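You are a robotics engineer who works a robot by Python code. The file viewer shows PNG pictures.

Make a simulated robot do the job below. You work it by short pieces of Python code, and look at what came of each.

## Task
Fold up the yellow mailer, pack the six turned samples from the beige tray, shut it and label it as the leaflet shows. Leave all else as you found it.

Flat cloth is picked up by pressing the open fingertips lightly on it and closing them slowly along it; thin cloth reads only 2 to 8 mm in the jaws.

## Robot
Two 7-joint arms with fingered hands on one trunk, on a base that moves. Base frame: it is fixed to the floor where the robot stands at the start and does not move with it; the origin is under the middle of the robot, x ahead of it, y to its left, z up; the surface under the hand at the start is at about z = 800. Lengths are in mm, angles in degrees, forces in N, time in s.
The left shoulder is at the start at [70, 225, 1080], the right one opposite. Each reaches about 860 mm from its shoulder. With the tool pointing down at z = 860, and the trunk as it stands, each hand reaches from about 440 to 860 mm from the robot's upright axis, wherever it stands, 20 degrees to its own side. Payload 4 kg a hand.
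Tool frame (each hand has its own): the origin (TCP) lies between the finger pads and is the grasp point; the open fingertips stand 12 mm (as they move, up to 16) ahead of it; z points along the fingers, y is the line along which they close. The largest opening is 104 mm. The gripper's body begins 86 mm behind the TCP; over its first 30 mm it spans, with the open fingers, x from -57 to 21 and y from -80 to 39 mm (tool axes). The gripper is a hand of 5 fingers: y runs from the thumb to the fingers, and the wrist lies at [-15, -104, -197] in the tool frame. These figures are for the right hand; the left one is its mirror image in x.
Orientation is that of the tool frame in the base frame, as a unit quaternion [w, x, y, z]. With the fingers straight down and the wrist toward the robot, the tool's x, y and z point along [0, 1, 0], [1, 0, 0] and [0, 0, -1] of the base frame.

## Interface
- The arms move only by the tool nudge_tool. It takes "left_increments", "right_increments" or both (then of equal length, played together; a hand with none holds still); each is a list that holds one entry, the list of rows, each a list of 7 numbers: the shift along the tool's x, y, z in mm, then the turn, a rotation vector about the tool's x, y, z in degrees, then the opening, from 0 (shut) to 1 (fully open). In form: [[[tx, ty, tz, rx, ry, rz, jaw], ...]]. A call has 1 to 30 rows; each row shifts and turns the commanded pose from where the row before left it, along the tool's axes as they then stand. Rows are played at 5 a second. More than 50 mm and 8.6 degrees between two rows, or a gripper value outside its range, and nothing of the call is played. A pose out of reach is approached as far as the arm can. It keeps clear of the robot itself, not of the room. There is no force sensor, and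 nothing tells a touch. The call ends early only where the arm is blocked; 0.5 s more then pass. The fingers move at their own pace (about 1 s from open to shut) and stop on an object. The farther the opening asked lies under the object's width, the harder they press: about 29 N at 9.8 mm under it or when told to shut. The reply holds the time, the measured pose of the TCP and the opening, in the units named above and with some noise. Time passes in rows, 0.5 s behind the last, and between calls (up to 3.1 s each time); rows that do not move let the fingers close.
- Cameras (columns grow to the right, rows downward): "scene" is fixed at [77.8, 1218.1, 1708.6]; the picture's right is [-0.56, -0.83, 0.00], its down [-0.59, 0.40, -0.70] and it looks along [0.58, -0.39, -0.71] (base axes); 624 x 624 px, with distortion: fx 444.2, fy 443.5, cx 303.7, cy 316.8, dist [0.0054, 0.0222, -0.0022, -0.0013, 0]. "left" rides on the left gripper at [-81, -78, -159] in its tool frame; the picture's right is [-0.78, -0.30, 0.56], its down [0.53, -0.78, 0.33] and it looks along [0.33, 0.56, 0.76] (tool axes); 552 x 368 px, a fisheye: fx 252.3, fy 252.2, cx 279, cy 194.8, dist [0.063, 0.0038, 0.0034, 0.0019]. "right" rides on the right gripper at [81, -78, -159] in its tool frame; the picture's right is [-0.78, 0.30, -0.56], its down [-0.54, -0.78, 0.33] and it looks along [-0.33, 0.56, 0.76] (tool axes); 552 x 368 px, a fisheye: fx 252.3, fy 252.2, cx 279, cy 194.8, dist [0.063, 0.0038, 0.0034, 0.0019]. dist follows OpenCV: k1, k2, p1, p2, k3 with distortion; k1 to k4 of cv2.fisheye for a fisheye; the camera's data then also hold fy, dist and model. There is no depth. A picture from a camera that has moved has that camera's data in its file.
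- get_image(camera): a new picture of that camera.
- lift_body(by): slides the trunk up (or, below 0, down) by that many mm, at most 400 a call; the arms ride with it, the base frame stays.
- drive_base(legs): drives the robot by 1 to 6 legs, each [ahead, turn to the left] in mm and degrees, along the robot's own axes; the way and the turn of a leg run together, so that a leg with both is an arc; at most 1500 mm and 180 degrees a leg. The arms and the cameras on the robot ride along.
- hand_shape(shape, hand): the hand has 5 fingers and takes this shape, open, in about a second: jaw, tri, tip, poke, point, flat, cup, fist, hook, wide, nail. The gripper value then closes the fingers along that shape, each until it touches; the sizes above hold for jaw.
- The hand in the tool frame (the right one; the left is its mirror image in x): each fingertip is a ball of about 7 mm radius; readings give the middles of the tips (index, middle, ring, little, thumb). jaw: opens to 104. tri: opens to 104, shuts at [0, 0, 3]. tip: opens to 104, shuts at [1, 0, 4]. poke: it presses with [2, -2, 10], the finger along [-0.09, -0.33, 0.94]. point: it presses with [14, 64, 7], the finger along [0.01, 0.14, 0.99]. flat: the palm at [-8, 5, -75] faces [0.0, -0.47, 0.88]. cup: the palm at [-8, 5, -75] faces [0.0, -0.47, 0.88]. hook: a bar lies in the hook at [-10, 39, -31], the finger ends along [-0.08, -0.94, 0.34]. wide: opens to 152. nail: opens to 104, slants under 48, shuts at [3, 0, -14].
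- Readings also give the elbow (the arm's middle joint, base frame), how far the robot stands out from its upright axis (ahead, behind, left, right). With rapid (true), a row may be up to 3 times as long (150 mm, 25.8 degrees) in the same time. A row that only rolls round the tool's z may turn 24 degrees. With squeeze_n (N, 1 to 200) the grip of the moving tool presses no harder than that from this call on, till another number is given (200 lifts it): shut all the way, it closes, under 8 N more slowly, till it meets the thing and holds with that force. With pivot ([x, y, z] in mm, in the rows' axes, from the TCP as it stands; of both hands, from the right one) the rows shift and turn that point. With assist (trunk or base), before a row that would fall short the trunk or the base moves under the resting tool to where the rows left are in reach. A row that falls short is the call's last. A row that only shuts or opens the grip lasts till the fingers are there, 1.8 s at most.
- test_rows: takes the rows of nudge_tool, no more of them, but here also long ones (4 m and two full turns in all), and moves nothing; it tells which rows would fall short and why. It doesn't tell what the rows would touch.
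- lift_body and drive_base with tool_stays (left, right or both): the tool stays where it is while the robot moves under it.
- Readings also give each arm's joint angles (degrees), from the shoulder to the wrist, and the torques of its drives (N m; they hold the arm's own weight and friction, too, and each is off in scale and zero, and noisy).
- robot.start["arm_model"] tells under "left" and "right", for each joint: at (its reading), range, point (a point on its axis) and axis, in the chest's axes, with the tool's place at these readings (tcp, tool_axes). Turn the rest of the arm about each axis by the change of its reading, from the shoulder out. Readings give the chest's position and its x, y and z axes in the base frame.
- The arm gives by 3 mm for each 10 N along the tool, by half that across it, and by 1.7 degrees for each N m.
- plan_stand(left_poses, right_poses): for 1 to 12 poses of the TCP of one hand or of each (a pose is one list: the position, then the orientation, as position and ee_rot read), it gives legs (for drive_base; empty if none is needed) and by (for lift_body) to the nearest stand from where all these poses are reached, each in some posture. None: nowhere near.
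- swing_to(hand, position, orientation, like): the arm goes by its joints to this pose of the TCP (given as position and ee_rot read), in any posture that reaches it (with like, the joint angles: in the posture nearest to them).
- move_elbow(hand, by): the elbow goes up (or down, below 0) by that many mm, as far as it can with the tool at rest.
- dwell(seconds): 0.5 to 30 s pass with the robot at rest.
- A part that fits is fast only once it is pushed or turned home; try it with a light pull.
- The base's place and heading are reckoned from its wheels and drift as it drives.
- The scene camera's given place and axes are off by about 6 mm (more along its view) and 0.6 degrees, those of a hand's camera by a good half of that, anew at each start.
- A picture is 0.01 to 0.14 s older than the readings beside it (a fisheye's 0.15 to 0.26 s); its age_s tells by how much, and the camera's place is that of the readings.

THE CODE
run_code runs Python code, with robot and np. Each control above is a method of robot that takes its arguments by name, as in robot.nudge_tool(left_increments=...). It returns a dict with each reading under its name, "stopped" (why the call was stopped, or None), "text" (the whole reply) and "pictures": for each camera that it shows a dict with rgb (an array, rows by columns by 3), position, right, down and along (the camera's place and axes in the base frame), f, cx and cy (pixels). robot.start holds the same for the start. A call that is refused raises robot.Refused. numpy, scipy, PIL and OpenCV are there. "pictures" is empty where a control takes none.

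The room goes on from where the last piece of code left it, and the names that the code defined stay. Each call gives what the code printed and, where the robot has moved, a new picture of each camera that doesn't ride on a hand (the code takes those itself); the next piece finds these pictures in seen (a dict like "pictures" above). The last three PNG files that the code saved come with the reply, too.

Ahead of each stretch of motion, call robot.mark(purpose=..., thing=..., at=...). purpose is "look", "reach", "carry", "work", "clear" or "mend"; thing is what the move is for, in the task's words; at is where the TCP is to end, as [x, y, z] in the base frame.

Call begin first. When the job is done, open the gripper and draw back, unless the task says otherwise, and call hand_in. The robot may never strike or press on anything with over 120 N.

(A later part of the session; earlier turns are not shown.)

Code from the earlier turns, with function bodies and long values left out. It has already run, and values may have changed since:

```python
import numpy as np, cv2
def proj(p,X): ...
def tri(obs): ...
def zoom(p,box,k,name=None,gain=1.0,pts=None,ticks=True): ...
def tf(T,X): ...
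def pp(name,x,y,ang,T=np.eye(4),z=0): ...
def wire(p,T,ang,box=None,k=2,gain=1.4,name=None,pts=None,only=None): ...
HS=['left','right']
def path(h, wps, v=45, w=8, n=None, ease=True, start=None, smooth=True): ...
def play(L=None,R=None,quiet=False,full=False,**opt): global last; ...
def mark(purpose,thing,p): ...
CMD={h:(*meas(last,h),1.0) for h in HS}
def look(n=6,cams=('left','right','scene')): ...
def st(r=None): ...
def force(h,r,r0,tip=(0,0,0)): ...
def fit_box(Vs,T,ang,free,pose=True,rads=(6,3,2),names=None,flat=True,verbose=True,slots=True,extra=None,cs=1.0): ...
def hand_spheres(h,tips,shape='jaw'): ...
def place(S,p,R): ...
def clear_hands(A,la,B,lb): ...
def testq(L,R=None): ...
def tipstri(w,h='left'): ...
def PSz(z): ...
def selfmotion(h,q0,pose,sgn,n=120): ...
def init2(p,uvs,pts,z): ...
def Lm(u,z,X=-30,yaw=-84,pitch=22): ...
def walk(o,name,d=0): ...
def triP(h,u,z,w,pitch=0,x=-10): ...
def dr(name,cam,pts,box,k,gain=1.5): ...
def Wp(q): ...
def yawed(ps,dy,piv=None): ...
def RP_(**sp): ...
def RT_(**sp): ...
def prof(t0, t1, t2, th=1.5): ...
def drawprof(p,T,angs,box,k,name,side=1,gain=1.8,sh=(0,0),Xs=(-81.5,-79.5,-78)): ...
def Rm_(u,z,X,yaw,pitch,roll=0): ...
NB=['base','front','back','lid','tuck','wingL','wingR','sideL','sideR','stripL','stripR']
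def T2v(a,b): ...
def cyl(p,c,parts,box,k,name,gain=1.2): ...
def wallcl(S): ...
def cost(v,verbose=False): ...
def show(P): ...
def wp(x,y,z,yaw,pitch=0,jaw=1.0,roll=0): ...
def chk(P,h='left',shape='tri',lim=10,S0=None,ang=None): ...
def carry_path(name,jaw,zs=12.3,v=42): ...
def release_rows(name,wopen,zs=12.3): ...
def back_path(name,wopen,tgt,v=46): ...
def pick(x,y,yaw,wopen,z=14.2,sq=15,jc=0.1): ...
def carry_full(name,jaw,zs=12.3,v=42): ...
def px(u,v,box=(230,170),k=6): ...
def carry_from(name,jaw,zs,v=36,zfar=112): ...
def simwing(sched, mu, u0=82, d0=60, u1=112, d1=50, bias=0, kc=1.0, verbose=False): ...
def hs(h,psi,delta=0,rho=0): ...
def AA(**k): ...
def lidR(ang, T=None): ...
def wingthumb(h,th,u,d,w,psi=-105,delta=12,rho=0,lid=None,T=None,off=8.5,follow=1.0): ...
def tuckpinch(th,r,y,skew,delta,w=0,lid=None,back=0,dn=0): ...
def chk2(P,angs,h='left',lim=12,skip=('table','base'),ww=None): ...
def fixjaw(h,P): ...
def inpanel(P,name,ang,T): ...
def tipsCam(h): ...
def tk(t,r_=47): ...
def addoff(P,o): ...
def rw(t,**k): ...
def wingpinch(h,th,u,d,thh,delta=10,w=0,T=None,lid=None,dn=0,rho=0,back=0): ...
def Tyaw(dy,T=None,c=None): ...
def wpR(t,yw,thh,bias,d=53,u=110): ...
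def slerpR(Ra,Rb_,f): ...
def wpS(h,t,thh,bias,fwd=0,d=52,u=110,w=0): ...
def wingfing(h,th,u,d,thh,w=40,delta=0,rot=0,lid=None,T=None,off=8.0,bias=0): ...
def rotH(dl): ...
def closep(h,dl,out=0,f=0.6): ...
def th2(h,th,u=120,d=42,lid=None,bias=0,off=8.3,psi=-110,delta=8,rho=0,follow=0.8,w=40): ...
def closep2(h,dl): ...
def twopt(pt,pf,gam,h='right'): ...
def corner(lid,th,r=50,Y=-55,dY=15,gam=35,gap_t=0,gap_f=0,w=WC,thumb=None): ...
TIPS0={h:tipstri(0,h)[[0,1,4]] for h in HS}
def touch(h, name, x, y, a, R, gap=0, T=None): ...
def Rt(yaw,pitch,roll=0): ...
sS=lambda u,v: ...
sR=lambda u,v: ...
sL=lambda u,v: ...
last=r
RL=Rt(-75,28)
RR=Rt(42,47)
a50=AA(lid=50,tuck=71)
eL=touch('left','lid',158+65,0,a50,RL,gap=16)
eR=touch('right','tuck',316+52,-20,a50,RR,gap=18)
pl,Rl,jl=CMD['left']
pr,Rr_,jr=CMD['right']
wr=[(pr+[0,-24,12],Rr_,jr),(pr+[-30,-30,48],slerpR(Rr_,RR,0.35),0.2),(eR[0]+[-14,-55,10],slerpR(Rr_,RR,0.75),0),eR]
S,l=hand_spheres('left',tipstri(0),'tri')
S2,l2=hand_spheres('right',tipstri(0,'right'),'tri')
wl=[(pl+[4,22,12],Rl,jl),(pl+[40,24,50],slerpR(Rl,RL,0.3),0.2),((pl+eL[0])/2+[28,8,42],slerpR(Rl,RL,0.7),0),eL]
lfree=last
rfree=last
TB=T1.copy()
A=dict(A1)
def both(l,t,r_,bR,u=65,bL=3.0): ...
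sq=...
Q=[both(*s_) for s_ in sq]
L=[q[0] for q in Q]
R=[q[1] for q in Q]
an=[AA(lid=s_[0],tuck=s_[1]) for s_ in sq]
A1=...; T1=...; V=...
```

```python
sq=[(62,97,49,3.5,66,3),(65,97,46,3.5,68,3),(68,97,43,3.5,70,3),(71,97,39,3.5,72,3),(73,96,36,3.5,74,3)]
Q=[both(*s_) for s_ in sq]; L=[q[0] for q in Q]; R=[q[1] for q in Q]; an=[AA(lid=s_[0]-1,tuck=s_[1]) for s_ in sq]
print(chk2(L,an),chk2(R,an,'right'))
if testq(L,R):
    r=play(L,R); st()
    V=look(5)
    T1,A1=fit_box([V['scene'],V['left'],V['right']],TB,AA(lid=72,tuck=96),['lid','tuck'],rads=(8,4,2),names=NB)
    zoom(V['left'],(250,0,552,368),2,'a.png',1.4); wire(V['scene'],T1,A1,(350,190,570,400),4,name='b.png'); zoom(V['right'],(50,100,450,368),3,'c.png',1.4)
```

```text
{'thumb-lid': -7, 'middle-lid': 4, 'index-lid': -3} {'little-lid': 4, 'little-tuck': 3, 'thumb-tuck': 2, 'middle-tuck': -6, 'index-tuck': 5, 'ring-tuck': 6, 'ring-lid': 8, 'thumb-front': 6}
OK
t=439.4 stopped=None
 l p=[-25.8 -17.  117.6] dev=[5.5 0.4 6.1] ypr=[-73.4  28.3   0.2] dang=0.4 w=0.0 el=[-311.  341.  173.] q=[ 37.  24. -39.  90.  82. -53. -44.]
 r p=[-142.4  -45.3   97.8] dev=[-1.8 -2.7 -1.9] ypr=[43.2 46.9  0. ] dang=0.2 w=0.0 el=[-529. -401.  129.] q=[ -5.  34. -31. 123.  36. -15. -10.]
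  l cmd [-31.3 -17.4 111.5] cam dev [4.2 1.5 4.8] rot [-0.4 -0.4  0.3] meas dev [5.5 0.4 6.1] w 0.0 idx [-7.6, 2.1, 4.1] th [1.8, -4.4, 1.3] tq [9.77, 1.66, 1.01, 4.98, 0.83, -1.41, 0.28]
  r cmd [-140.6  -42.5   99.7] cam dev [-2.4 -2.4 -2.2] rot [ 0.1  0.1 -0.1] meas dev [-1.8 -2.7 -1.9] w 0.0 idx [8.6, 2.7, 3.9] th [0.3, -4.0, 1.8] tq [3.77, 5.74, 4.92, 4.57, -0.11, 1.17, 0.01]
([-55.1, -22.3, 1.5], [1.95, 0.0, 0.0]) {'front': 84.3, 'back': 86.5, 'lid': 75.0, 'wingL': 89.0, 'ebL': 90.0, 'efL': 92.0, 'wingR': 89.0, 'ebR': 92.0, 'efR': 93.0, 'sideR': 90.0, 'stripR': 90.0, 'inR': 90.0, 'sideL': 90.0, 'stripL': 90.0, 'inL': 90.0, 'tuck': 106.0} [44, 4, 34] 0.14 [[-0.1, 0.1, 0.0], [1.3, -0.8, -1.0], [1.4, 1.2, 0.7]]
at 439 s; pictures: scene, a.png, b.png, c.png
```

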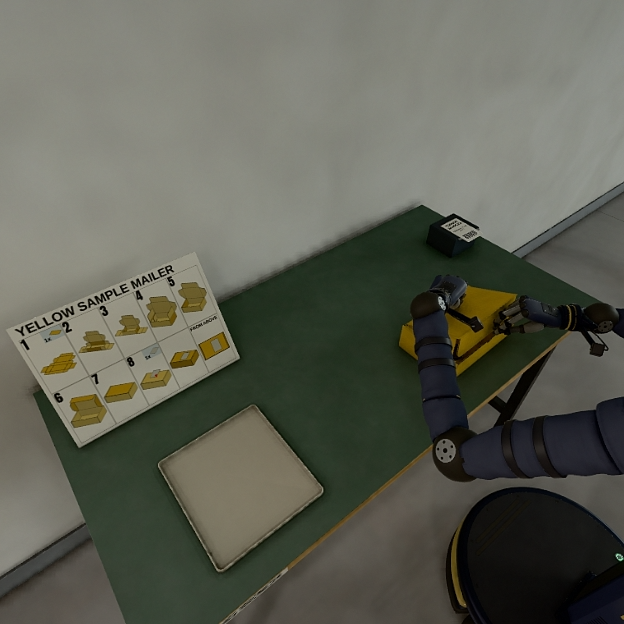

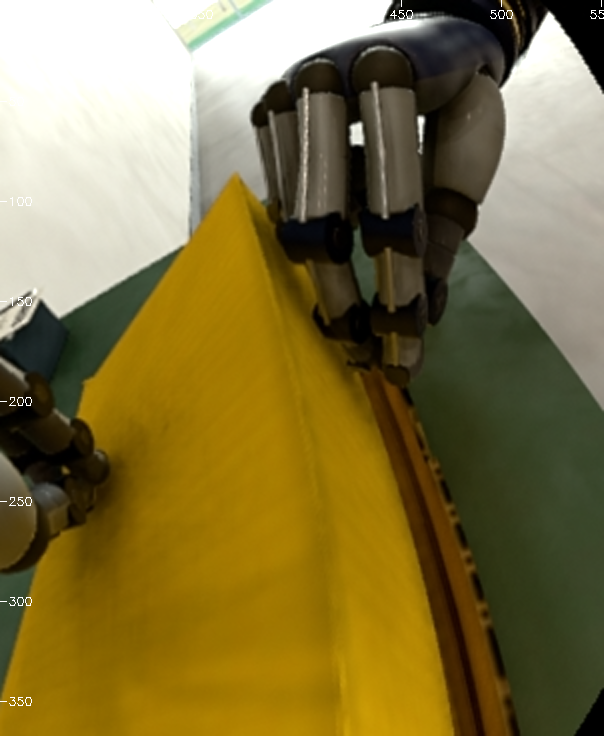

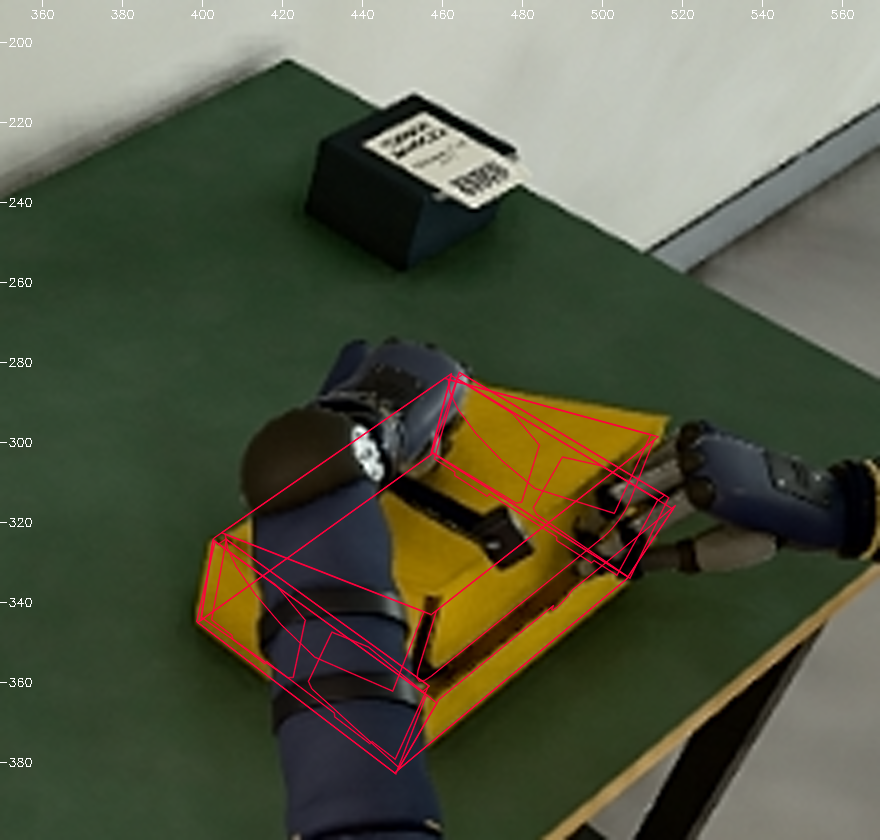

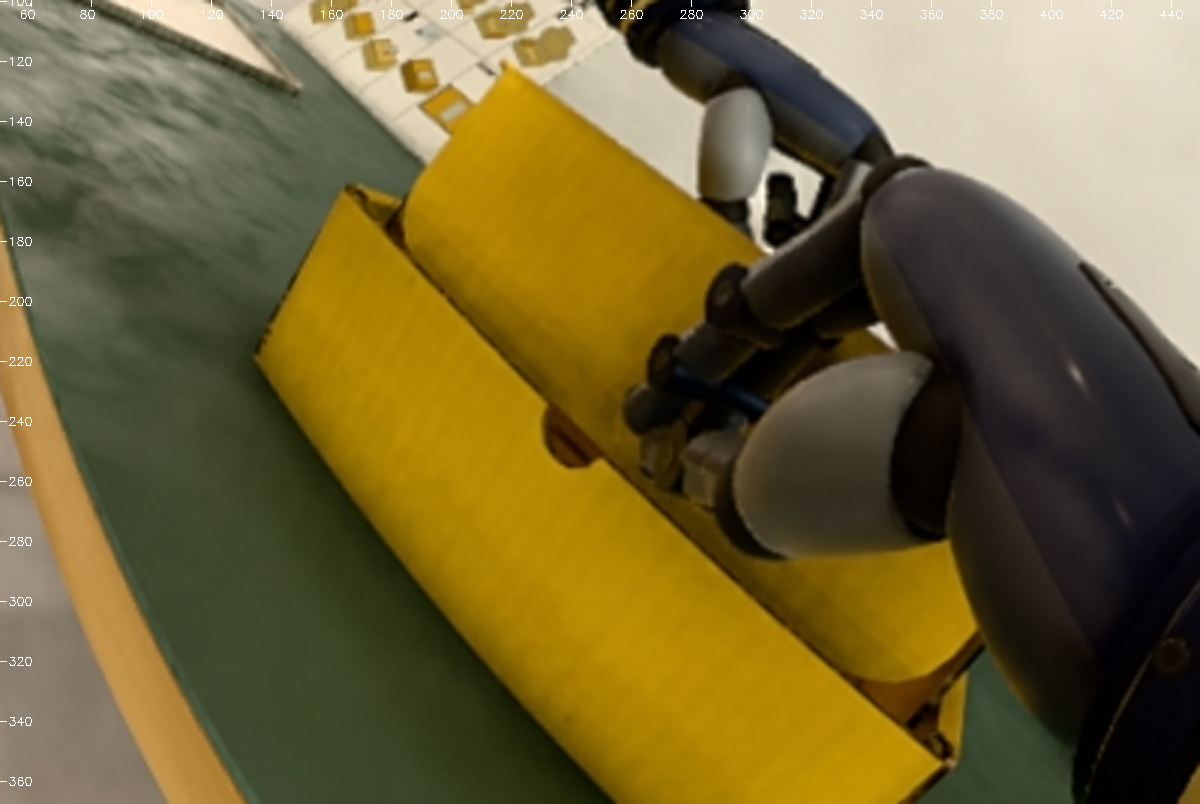

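```python
T1,A1=fit_box([V['scene'],V['left'],V['right']],TB,AA(lid=66.5,tuck=100),['lid','tuck'],rads=(4,2,1.5),names=NB)
T2,A2=fit_box([V['scene'],V['left'],V['right']],T1,A1,['lid','tuck','back','front'],rads=(2,1.5),names=NB)
print(np.round(inpanel(tipsCam('right'),'tuck',A2,T2)[[0,1,4]]-[316,0,0],1),np.round(inpanel(tipsCam('left'),'lid',A2,T2)[[0,1,4]]-[158,0,0],1))
print('tuck tip',np.round(pp('tuck',389,0,A2),1),'wall top',np.round(pp('front',-160,30,A2),1),force('left',last,lfree),force('right',last,rfree))
wire(V['left'],T2,A2,(250,0,552,368),2,name='a.png',only=['lid','tuck','front']); wire(V['scene'],T2,A2,(380,260,540,400),6,name='b.png',only=['lid','tuck','front','sideL','wingL']); wire(V['right'],T2,A2,(50,100,450,368),3,name='c.png',only=['lid','tuck','front'])
```

```text
([-55.3, -32.9, 1.5], [1.48, 0.0, 0.0]) {'front': 84.3, 'back': 86.5, 'lid': 67.1, 'wingL': 89.0, 'ebL': 90.0, 'efL': 92.0, 'wingR': 89.0, 'ebR': 92.0, 'efR': 93.0, 'sideR': 90.0, 'stripR': 90.0, 'inR': 90.0, 'sideL': 90.0, 'stripL': 90.0, 'inL': 90.0, 'tuck': 101.0} [37, 9, 26] 0.08 [[0.0, 0.0, -0.0], [-0.3, 0.1, 0.2], [-0.0, 0.0, -0.0]]
([-56.3, -32.2, 1.5], [1.48, 0.0, 0.0]) {'front': 85.1, 'back': 86.2, 'lid': 67.3, 'wingL': 89.0, 'ebL': 90.0, 'efL': 92.0, 'wingR': 89.0, 'ebR': 92.0, 'efR': 93.0, 'sideR': 90.0, 'stripR': 90.0, 'inR': 90.0, 'sideL': 90.0, 'stripL': 90.0, 'inL': 90.0, 'tuck': 101.5} [37, 10, 28] 0.07 [[0.0, 0.0, -0.0], [-0.3, 0.1, 0.2], [-0.1, -0.2, 0.2]]
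[[ 58.7  -1.  -19.9]
 [ 57.1 -15.5  -9.9]
 [ 61.8 -11.2 -18. ]] [[ 72.6   9.9  -3.8]
 [ 59.   14.1 -12. ]
 [ 65.9  19.1  -6.5]]
tuck tip [-73.7   0.   76.3] wall top [-88.3  30.   78.2] [ 9.3 -2.1  5.9] [ 0.7  3.4 -2.2]
at 439 s; pictures: a.png, b.png, c.png
```

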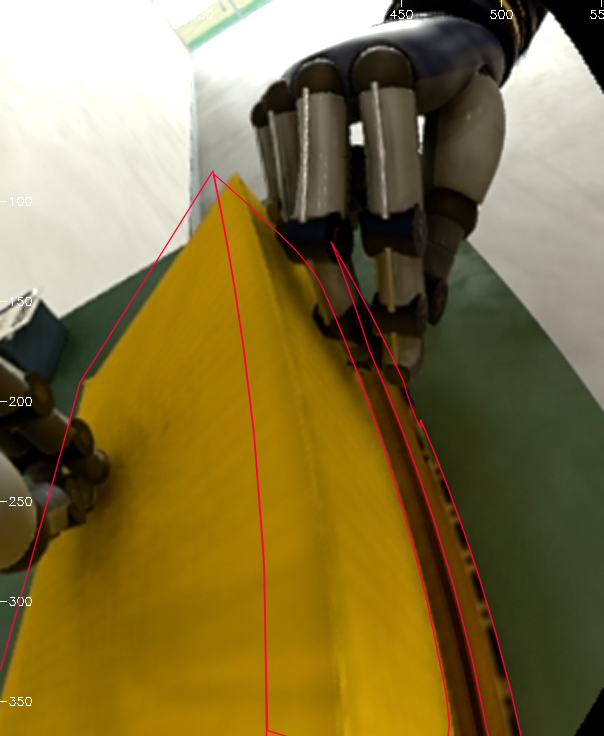

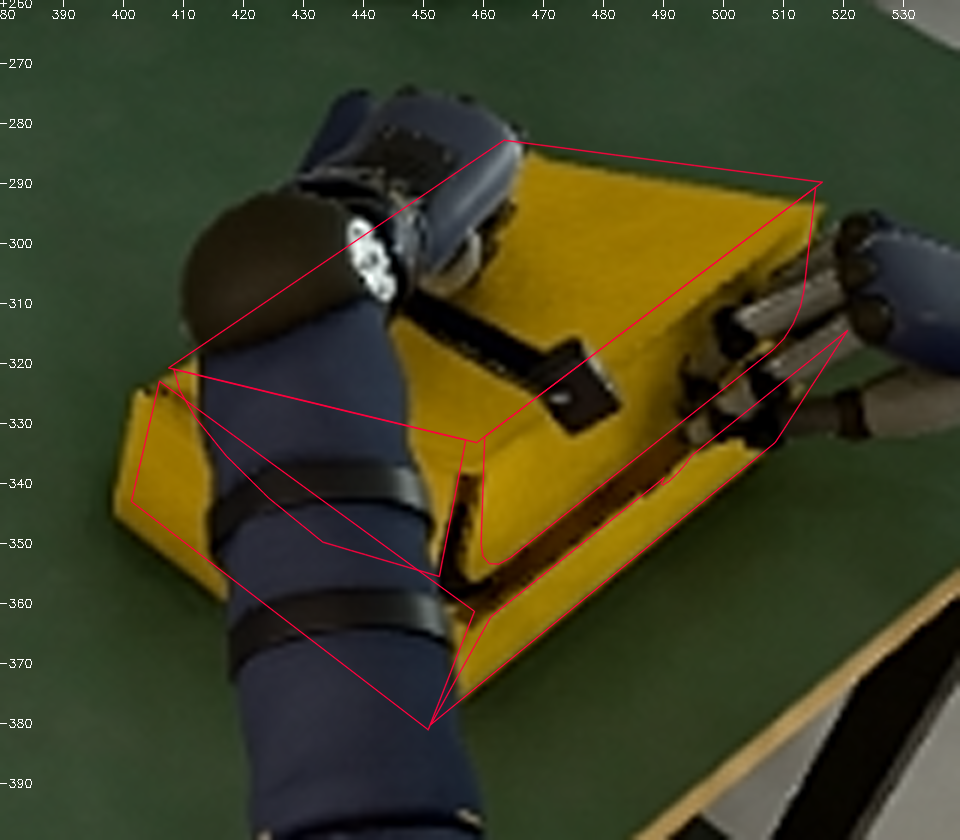

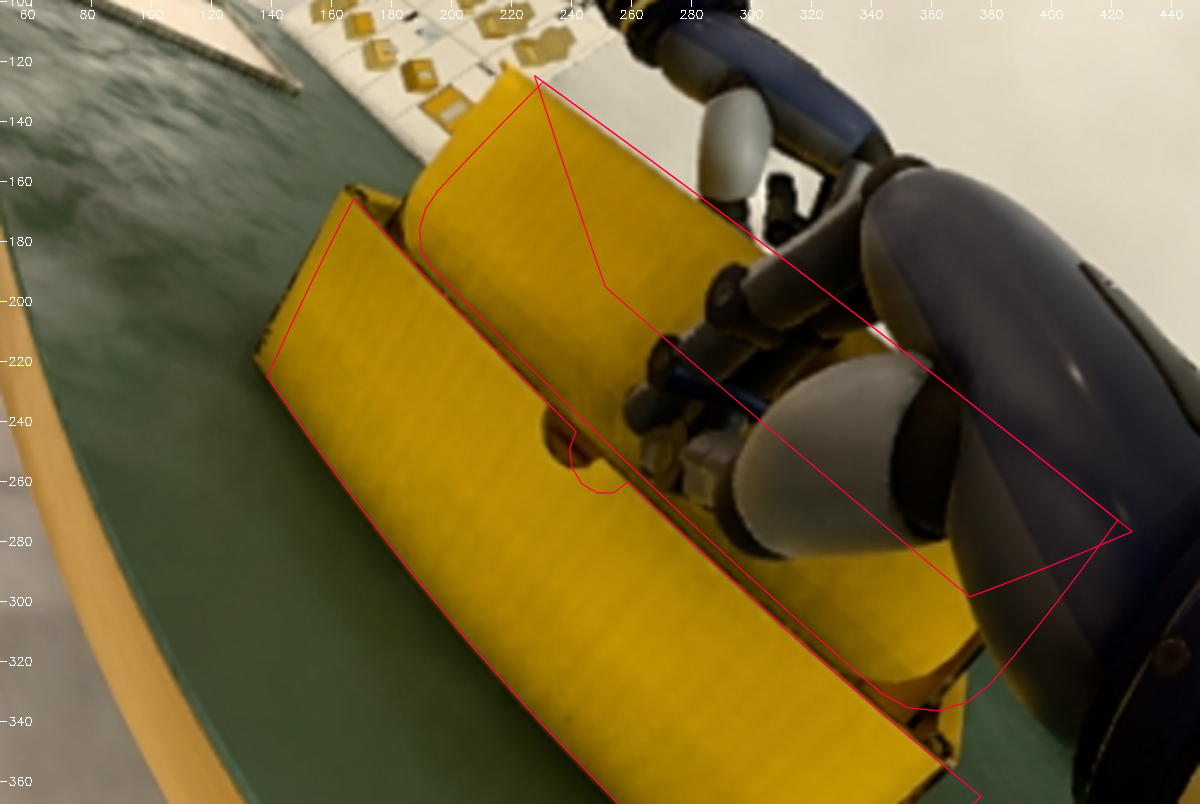

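```python
Ti=np.linalg.inv(TB)
P1,e=tri([(V['scene'],px(824,206,(380,260),6)),(V['left'],px(235,174,(250,0),2))]); print('right crease end',np.round(tf(Ti,P1),1),e)
for l in (67,69,71):
    a=AA(lid=l,tuck=98); print(l,np.round(pp('lid',316,-118.5,a,z=-1.5),1),np.round(proj(V['right'],np.array([np.ravel(pp('lid',316,118.5,a,TB,z=-1.5))])),1),np.round(proj(V['left'],np.array([np.ravel(pp('lid',316,-118.5,a,TB,z=-1.5))])),1),np.round(proj(V['scene'],np.array([np.ravel(pp('lid',316,-118.5,a,TB,z=-1.5))])),1))
print(px(508,65,(50,100),3),px(235,174,(250,0),2),px(824,206,(380,260),6))
T2,A2=fit_box([V['scene'],V['left'],V['right']],TB,AA(lid=69.5,tuck=98),['lid','tuck','back'],pose=False,rads=(3,2,1.5),names=NB)
print('tuck tip',np.round(pp('tuck',389,0,A2),1),np.round(inpanel(tipsCam('right'),'tuck',A2,T2)[[0,1,4]]-[316,0,0],1),np.round(inpanel(tipsCam('left'),'lid',A2,T2)[[0,1,4]]-[158,0,0],1))
wire(V['left'],T2,A2,(250,0,552,368),2,name='a.png',only=['lid','tuck','front']); wire(V['scene'],T2,A2,(380,260,540,400),6,name='b.png',only=['lid','tuck','front','sideL','wingL']); wire(V['right'],T2,A2,(50,100,450,368),3,name='c.png',only=['lid','tuck','front'])
```

```text
right crease end [ -63.6 -118.8  142.4] [0.8104787475765406, 0.8113460716316612]
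67 [ -54.6 -118.5  148.2] [[223.8 120.4]] [[354.7  86.5]] [[514.5 290.6]]
69 [ -57.  -118.5  143.2] [[220.  123.3]] [[359.7  89.3]] [[514.7 292.6]]
71 [ -59.2 -118.5  138.2] [[216.1 126.3]] [[364.5  92.4]] [[514.8 294.5]]
(218.83333333333334, 121.16666666666667) (367.0, 86.5) (516.8333333333334, 293.8333333333333)
([-56.1, -23.8, 1.5], [1.54, 0.0, 0.0]) {'front': 84.3, 'back': 90.4, 'lid': 64.3, 'wingL': 89.0, 'ebL': 90.0, 'efL': 92.0, 'wingR': 89.0, 'ebR': 92.0, 'efR': 93.0, 'sideR': 90.0, 'stripR': 90.0, 'inR': 90.0, 'sideL': 90.0, 'stripL': 90.0, 'inL': 90.0, 'tuck': 106.4} [42, 12, 33] 0.11 [[0.1, 0.1, -0.0], [-0.7, 0.3, 0.4], [0.3, 0.8, 0.7]]
tuck tip [-73.3   0.   71.9] [[ 52.4  -9.3 -19.8]
 [ 51.9 -23.8  -9.7]
 [ 55.7 -19.5 -18.3]] [[ 67.7   1.4  -7.4]
 [ 53.9   5.7 -15.3]
 [ 60.9  10.7 -10. ]]
at 439 s; pictures: a.png, b.png, c.png
```

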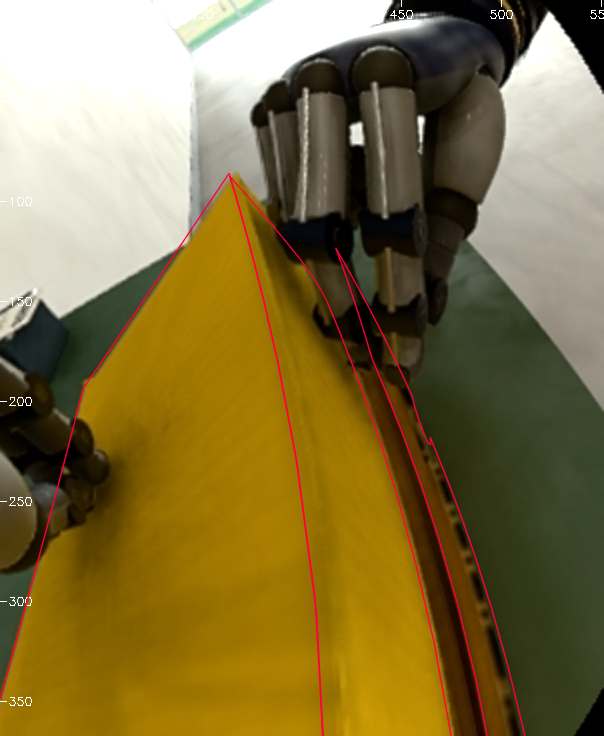

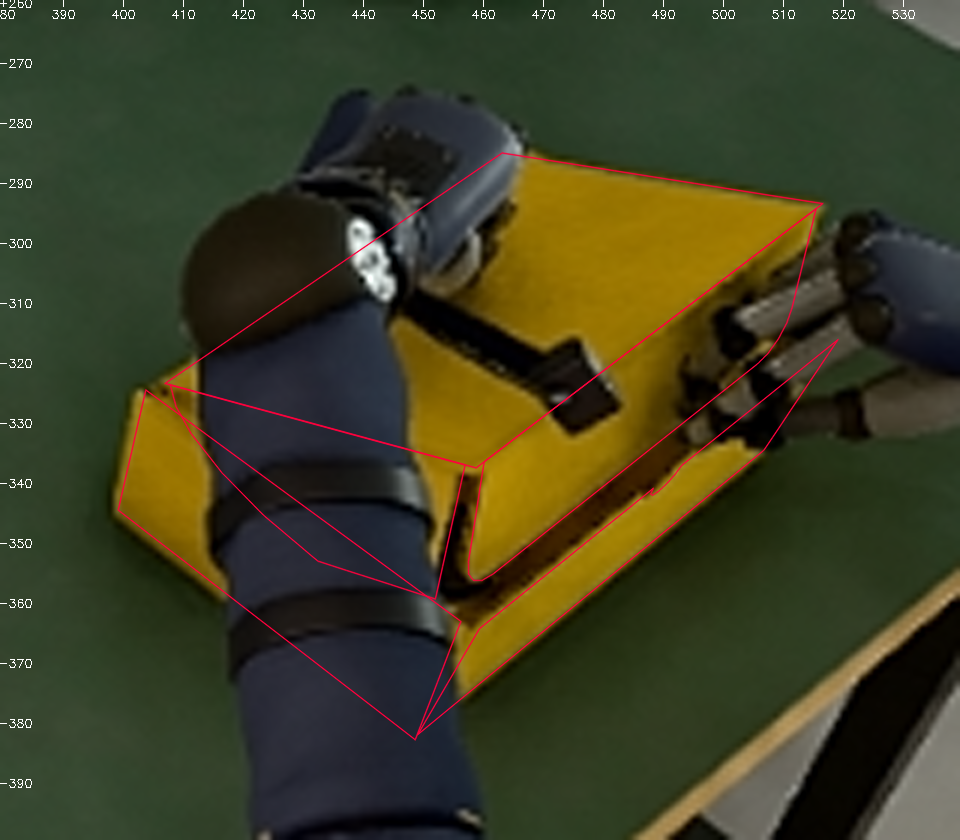

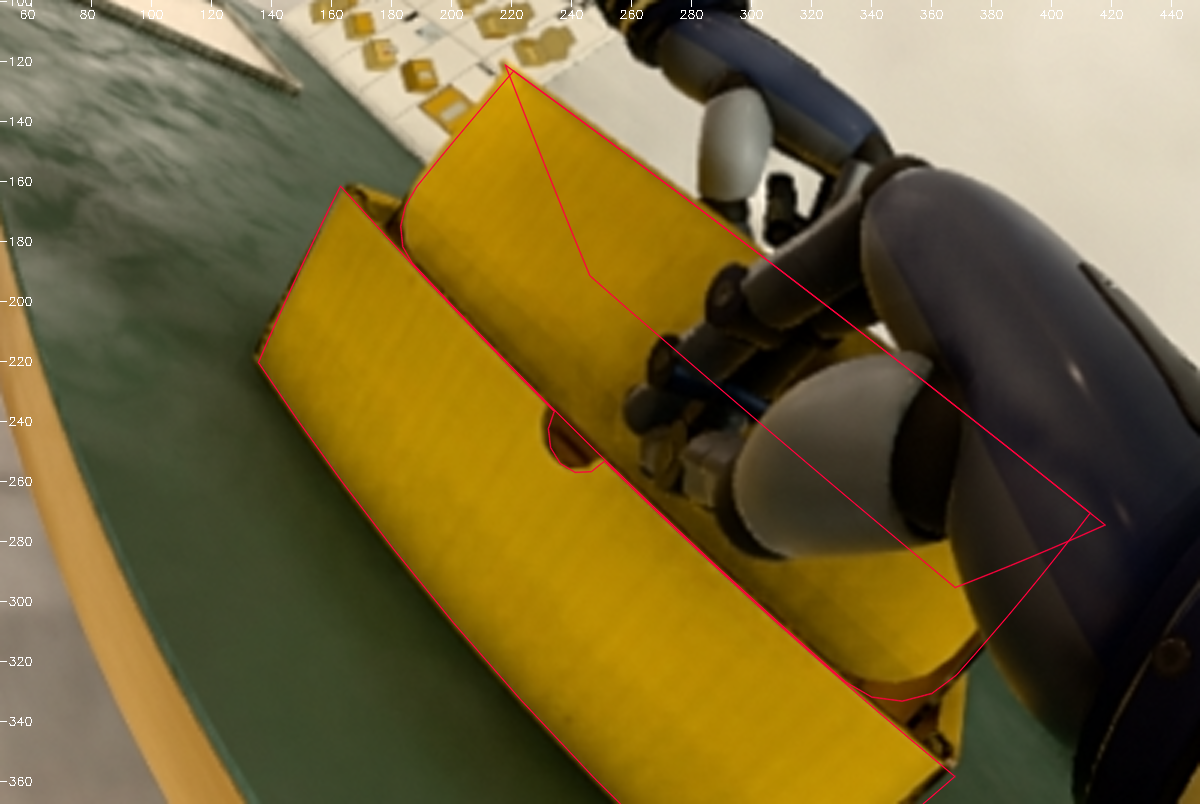

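```python
pl,Rl,_=CMD['left']; pr,Rr_,_=CMD['right']
L=[(pl+np.array(d,float),Rl,0.0) for d in [(1.5,0,-2),(3,0,-4),(4,0,-6),(4,0,-8),(4,0,-9)]]
R=[(pr+np.array(d,float),Rr_,0.0) for d in [(-2,0,-1),(-7,-1,0),(-16,-4,4),(-28,-10,14),(-34,-14,22)]]
mark('work','lid of the mailer',L[-1][0])
r=play(L,R); st()
V=look(5)
T2,A2=fit_box([V['scene'],V['left'],V['right']],TB,AA(lid=76,tuck=93,back=87.5),['lid','tuck','back'],pose=False,rads=(6,3,1.5),names=NB)
print('tuck tip',np.round(pp('tuck',389,0,A2),1),np.round(inpanel(tipsCam('left'),'lid',A2,T2)[[0,1,4]]-[158,0,0],1),force('left',last,lfree))
zoom(V['left'],(250,0,552,368),2,'a.png',1.4); wire(V['scene'],T2,A2,(380,260,540,400),6,name='b.png',only=['lid','tuck','front','sideL']); wire(V['right'],T2,A2,(50,100,450,368),3,name='c.png',only=['lid','tuck','front'])
```

```text
t=441.7 stopped=None
 l p=[-25.2 -15.9 108.1] dev=[2.1 1.6 5.6] ypr=[-73.6  28.2   0. ] dang=0.3 w=0.0 el=[-310.  340.  167.] q=[ 37.  23. -39.  89.  83. -53. -46.]
 r p=[-175.9  -58.4  122.2] dev=[-1.4 -1.9  0.5] ypr=[43.1 47.1 -0.1] dang=0.3 w=0.0 el=[-557. -413.  137.] q=[-12.  36. -26. 131.  34. -17.  -8.]
  l cmd [-27.3 -17.4 102.5] cam dev [0.8 1.5 6. ] rot [-0.3 -0.1  0.1] meas dev [2.1 1.6 5.6] w 0.0 idx [-9.2, 3.9, 4.8] th [-1.5, -0.8, 1.0] tq [12.36, 1.77, 2.36, 4.15, 0.19, -0.18, 0.04]
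  r cmd [-174.6  -56.5  121.7] cam dev [-0.5 -3.3 -0.1] rot [ 0.1 -0.2 -0. ] meas dev [-1.4 -1.9  0.5] w 0.0 idx [8.6, 2.7, 3.9] th [0.3, -4.0, 1.8] tq [1.86, 6.05, 3.37, 4.56, 0.01, 0.84, 0.04]
([-56.1, -23.8, 1.5], [1.54, 0.0, 0.0]) {'front': 84.3, 'back': 94.4, 'lid': 61.7, 'wingL': 89.0, 'ebL': 90.0, 'efL': 92.0, 'wingR': 89.0, 'ebR': 92.0, 'efR': 93.0, 'sideR': 90.0, 'stripR': 90.0, 'inR': 90.0, 'sideL': 90.0, 'stripL': 90.0, 'inL': 90.0, 'tuck': 106.1} [55, 28, 34] 0.14 [[0.0, 0.0, 0.0], [-1.2, 1.1, 1.0], [0.7, 1.0, -2.6]]
tuck tip [-78.7   0.   68.1] [[ 60.2  -0.9  -4.3]
 [ 44.4   3.6 -11.9]
 [ 55.2   6.8  -7.7]] [ 2.7 -0.2  5.8]
at 442 s; pictures: scene, a.png, b.png, c.png
```

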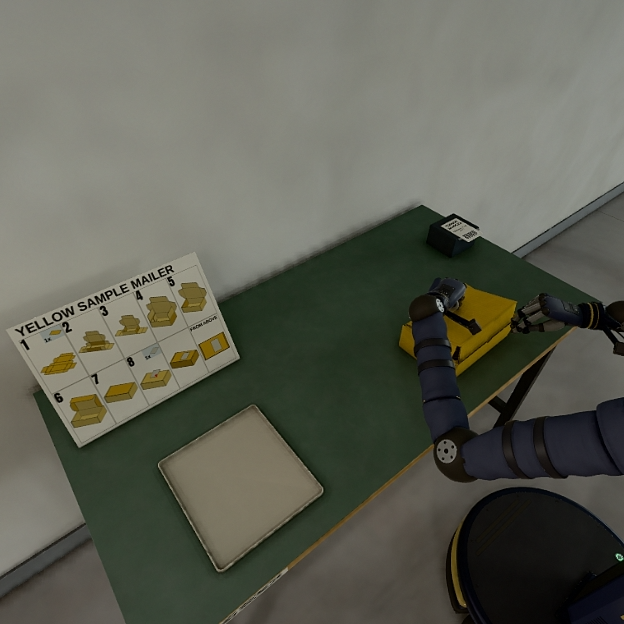

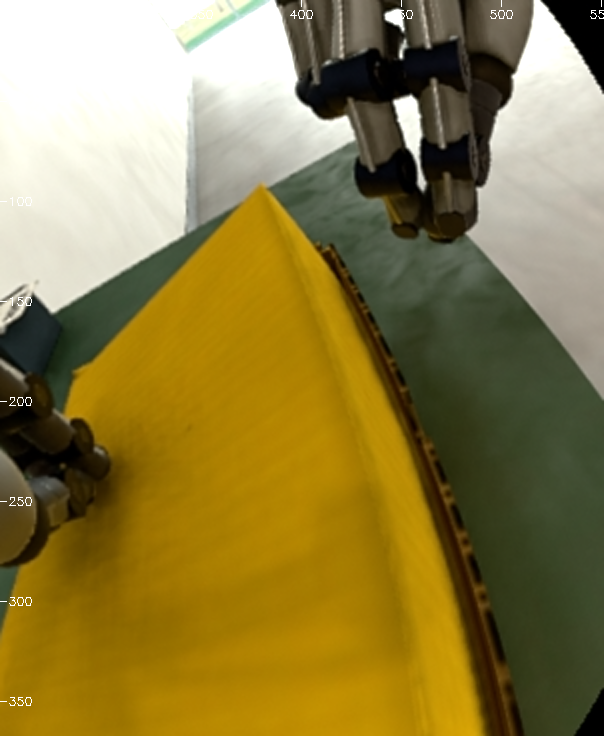

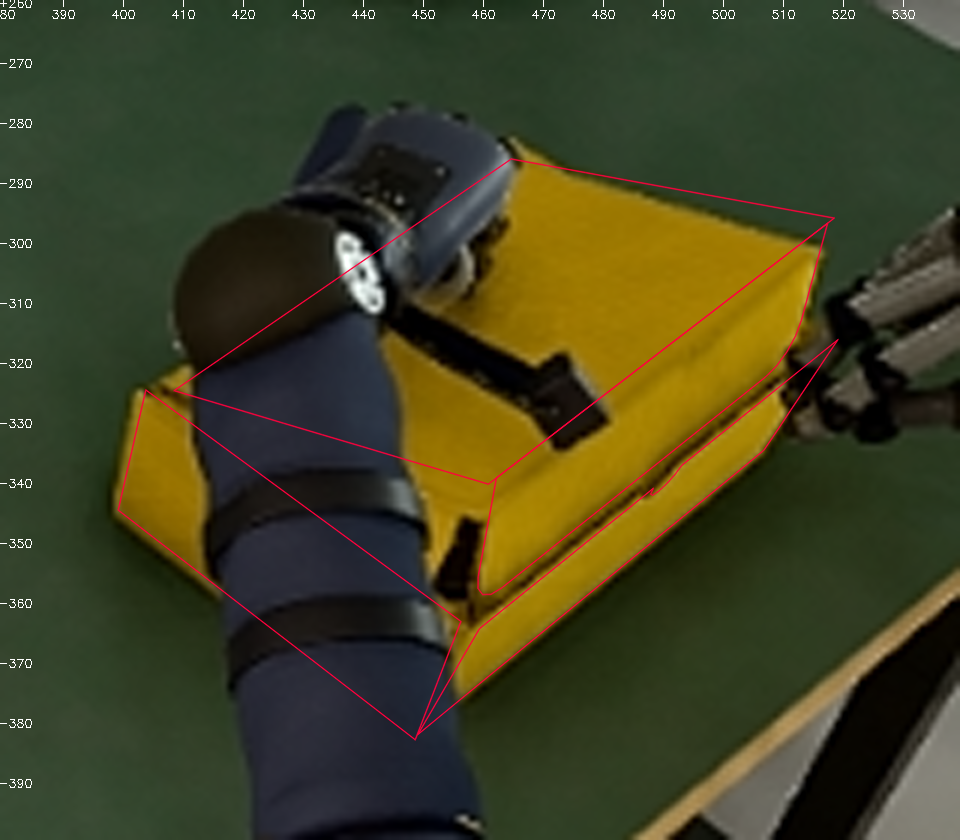

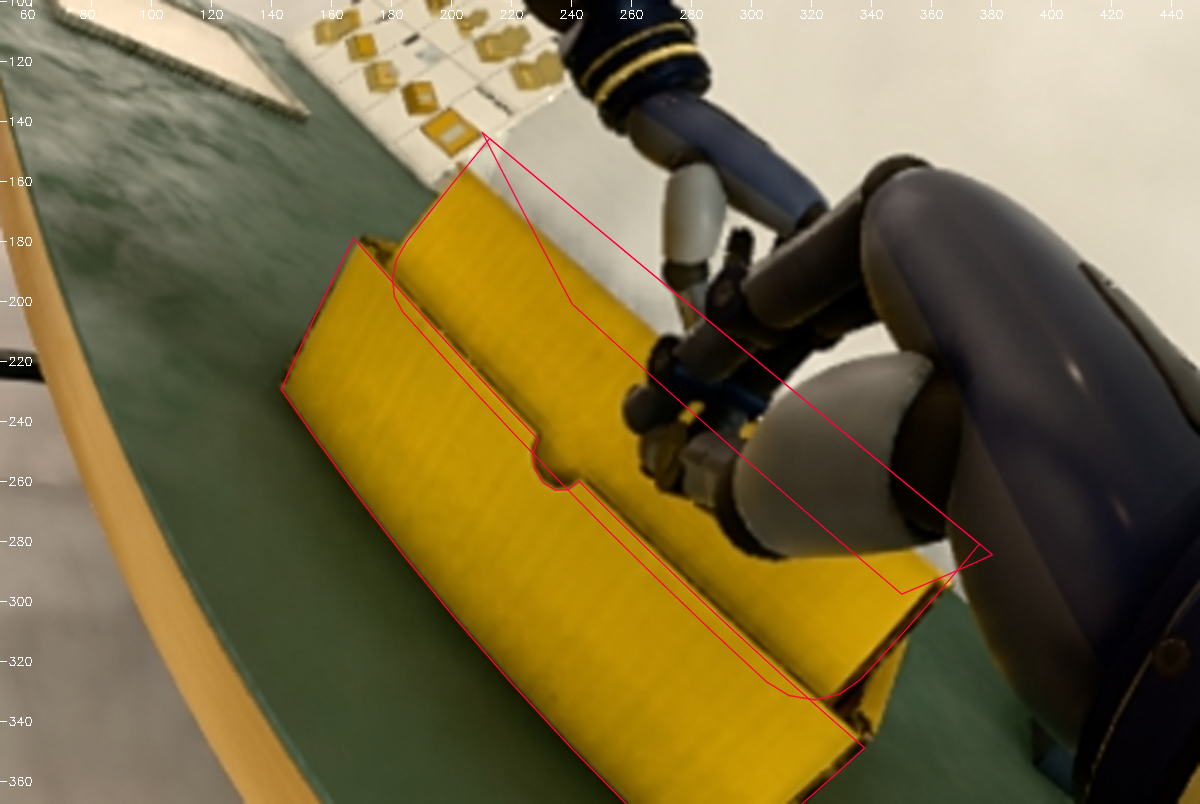

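```python
Ti=np.linalg.inv(TB)
P1,e=tri([(V['scene'],px(824,250,(380,260),6)),(V['left'],px(261,184,(250,0),2)),(V['right'],px(950,585,(50,100),3))]); print('right crease end',np.round(tf(Ti,P1),1),e)
al=np.degrees(np.arcsin((tf(Ti,P1)[2]-78)/158)); print(al)
T2,A2=fit_box([V['scene'],V['left'],V['right']],TB,AA(lid=92-al,tuck=96,back=88),['lid','tuck','back'],pose=False,rads=(2.5,1.5),names=NB)
print('tuck tip',np.round(pp('tuck',389,0,A2),1),np.round(inpanel(tipsCam('left'),'lid',A2,T2)[[0,1,4]]-[158,0,0],1),np.round(tf(Ti,tipsCam('left'))[[0,1,4]],1))
wire(V['scene'],T2,A2,(380,260,540,400),6,name='b.png',only=['lid','tuck','front','sideL'])
```

```text
right crease end [ -72.  -114.6  125.7] [0.41966988123574567, 0.8554836145455159, 0.44877453557671515]
17.584838378303907
([-56.1, -23.8, 1.5], [1.54, 0.0, 0.0]) {'front': 84.3, 'back': 90.5, 'lid': 70.5, 'wingL': 89.0, 'ebL': 90.0, 'efL': 92.0, 'wingR': 89.0, 'ebR': 92.0, 'efR': 93.0, 'sideR': 90.0, 'stripR': 90.0, 'inR': 90.0, 'sideL': 90.0, 'stripL': 90.0, 'inL': 90.0, 'tuck': 98.6} [38, 25, 32] 0.13 [[0.0, 0.0, 0.0], [0.6, -0.4, -0.5], [-0.1, 1.0, -0.0]]
tuck tip [-81.8   0.   56. ] [[ 64.4  -0.9  -7.6]
 [ 47.9   3.6 -13.8]
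 [ 59.1   6.8 -10.6]] [[ 22.4  -0.9 104.6]
 [ 39.9   3.6 105.2]
 [ 28.3   6.8 105.7]]
at 442 s; pictures: b.png
```

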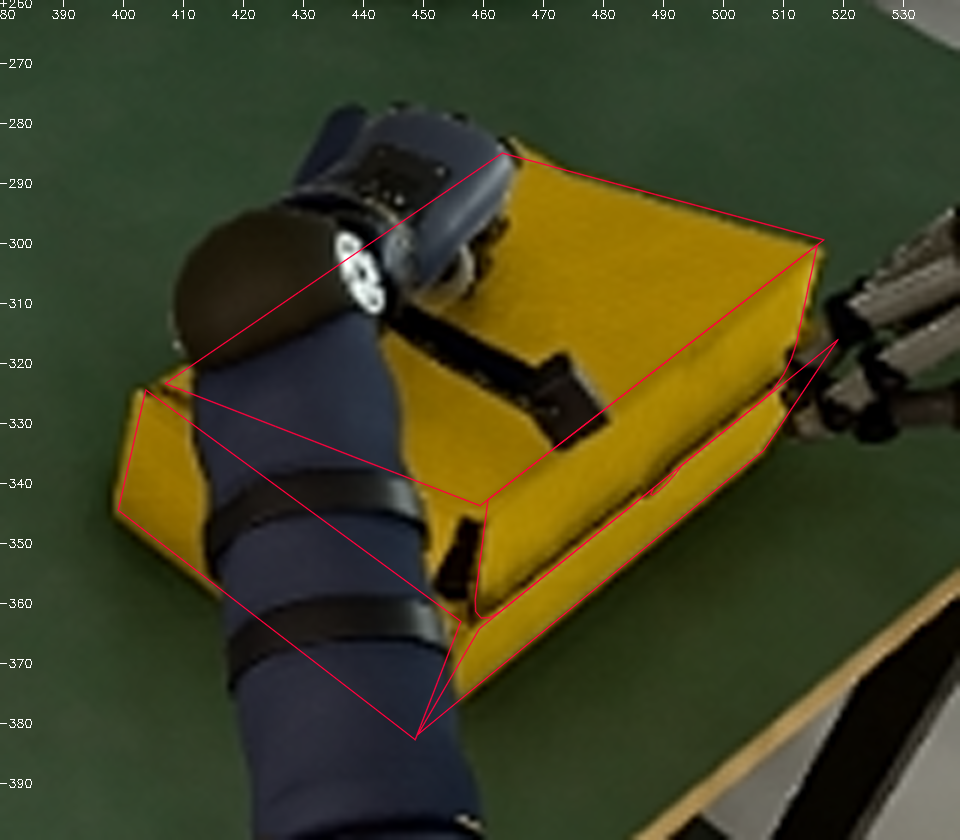

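```python
pl,Rl,_=CMD['left']
L=[(pl+np.array(d,float),Rl,0.0) for d in [(-0.7,0,-3),(-1.6,0,-8),(-2.4,0,-13),(-3,0,-18),(-3,0,-21)]]
r=play(L); st()
V=look(5)
T2,A2=fit_box([V['scene'],V['left'],V['right']],TB,AA(lid=89,tuck=88,back=90),['lid','back','front'],pose=False,rads=(3,2,1.5),names=NB)
print(np.round(pp('lid',316,0,A2),1),np.round(tf(Ti,tipsCam('left'))[[0,1,4]],1),force('left',last,lfree))
zoom(V['left'],(250,0,552,368),2,'a.png',1.4); zoom(V['scene'],(380,260,540,400),6,'b.png',1.4); zoom(V['right'],(50,100,450,368),3,'c.png',1.4)
```

```text
t=443.4 stopped=None
 l p=[-27.8 -16.2  88.9] dev=[2.5 1.3 7.4] ypr=[-73.7  28.3   0.2] dang=0.3 w=0.0 el=[-319.  336.  164.] q=[ 35.  23. -39.  88.  83. -52. -49.]
 r p=[-176.   -58.2  122.2] dev=[-1.4 -1.6  0.5] ypr=[43.1 47.1  0. ] dang=0.2 w=0.0 el=[-557. -413.  137.] q=[-12.  36. -26. 131.  34. -17.  -8.]
  l cmd [-30.3 -17.4  81.5] cam dev [2.2 1.6 7.8] rot [-0.3 -0.3  0.1] meas dev [2.5 1.3 7.4] w 0.0 idx [-10.7, 3.4, 4.2] th [0.1, -0.2, 0.6] tq [10.99, 1.68, 1.86, 4.06, 0.01, -0.18, 0.05]
  r cmd [-174.6  -56.5  121.7] cam dev [-0.7 -3.2 -0. ] rot [ 0.1 -0.2  0. ] meas dev [-1.4 -1.6  0.5] w 0.0 idx [8.6, 2.7, 3.9] th [0.3, -4.0, 1.8] tq [1.78, 6.51, 3.32, 4.64, 0.04, 0.82, 0.04]
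([-56.1, -23.8, 1.5], [1.54, 0.0, 0.0]) {'front': 85.3, 'back': 89.1, 'lid': 90.6, 'wingL': 89.0, 'ebL': 90.0, 'efL': 92.0, 'wingR': 89.0, 'ebR': 92.0, 'efR': 93.0, 'sideR': 90.0, 'stripR': 90.0, 'inR': 90.0, 'sideL': 90.0, 'stripL': 90.0, 'inL': 90.0, 'tuck': 88.0} [26, 26, 20] 0.12 [[-0.0, -0.0, 0.0], [1.0, -0.6, -0.8], [0.0, -0.0, 0.0]]
[-75.2   0.   77.4] [[19.2 -0.4 85.6]
 [38.1  4.3 86.1]
 [28.4  7.1 87.1]] [2.4 0.8 7.3]
at 443 s; pictures: scene, a.png, b.png, c.png
```

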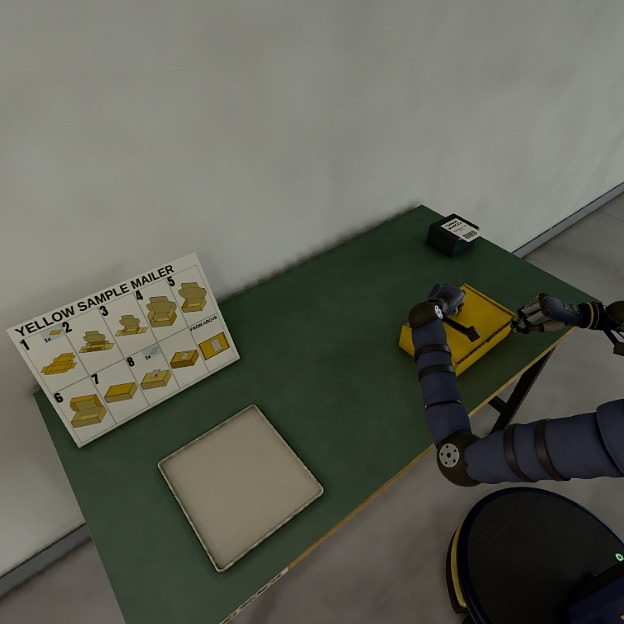

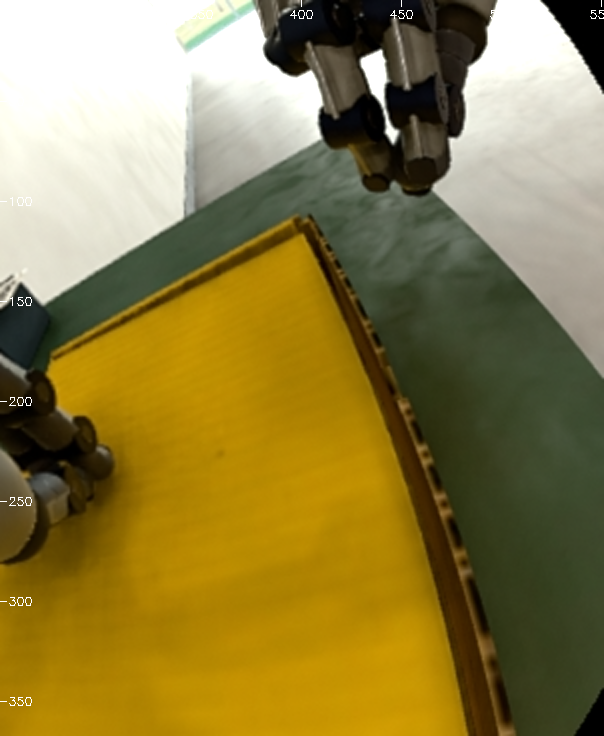

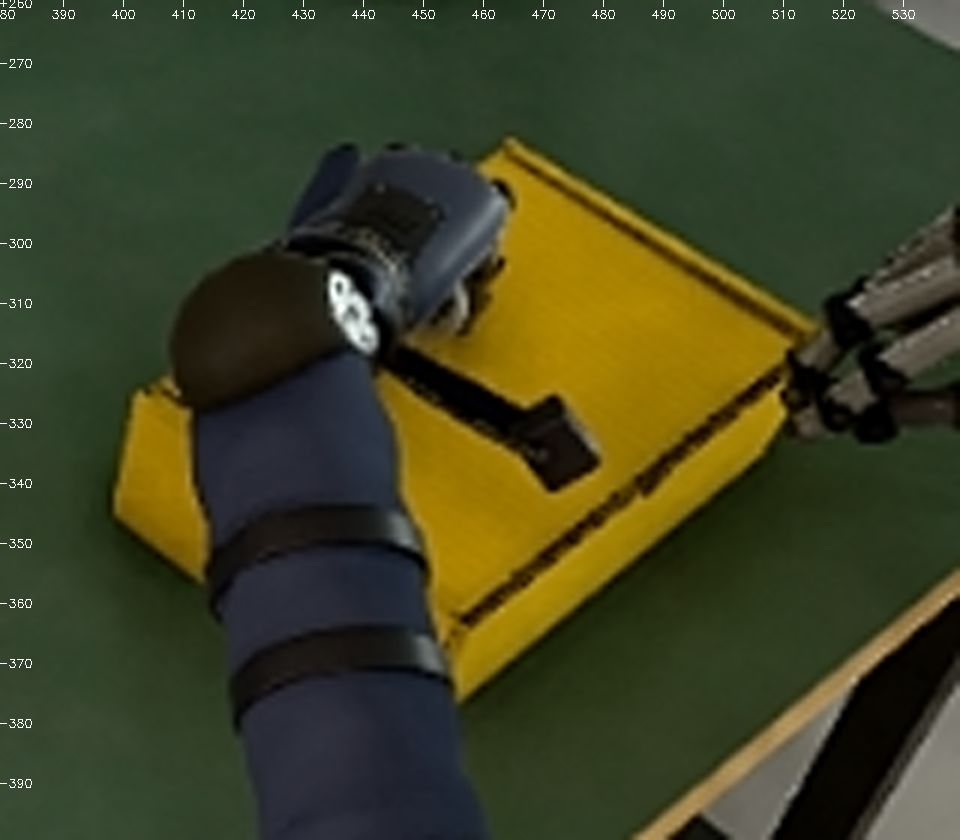

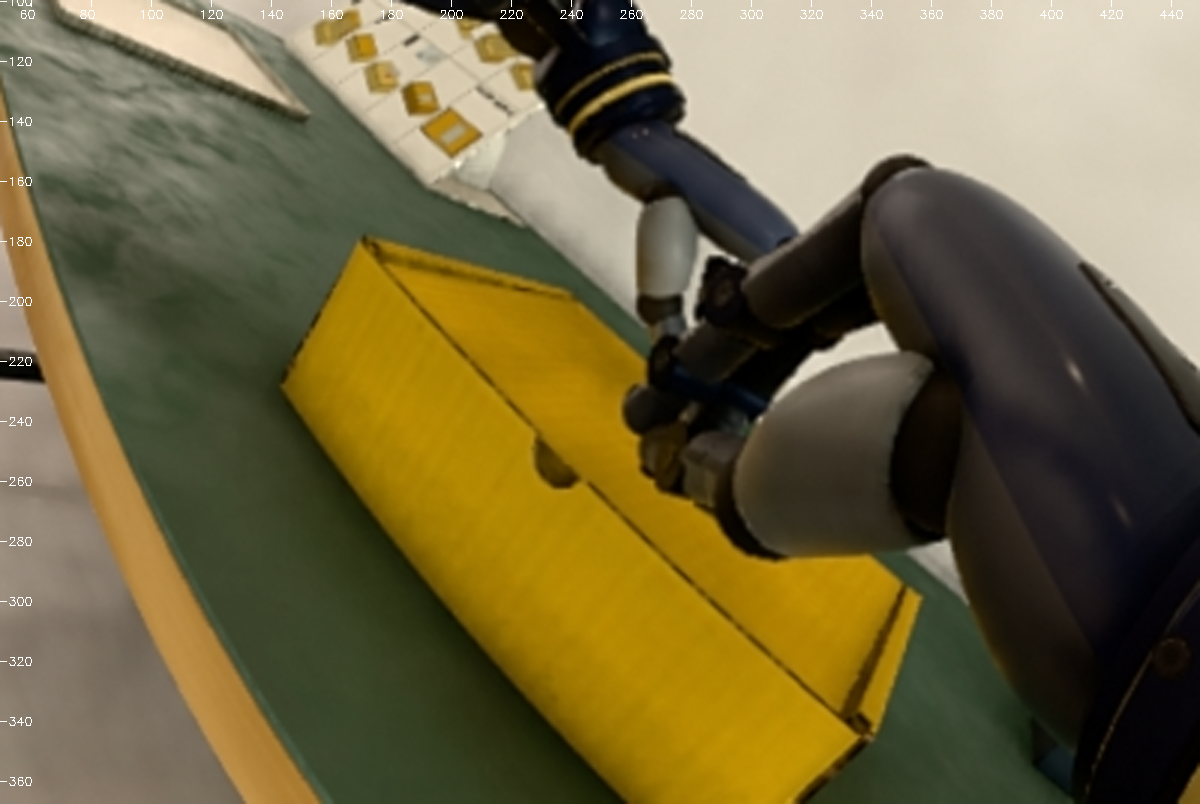

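```python
VS=look(16,('scene','right'))
zoom(VS['scene'],(130,305,245,405),9,'a.png',1.3)
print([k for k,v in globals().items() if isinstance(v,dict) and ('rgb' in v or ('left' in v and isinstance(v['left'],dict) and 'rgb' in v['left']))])
import os; print(sorted(os.listdir('.'))[:80])
```

```text
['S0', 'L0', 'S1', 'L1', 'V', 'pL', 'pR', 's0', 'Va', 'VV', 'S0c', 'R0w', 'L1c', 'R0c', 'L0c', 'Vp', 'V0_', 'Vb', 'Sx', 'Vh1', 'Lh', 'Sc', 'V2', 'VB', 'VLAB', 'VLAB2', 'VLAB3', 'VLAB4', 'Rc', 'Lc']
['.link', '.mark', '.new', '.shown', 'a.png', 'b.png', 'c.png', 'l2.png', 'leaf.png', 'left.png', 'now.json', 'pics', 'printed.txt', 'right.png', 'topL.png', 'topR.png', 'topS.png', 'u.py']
at 443 s; pictures: a.png
```

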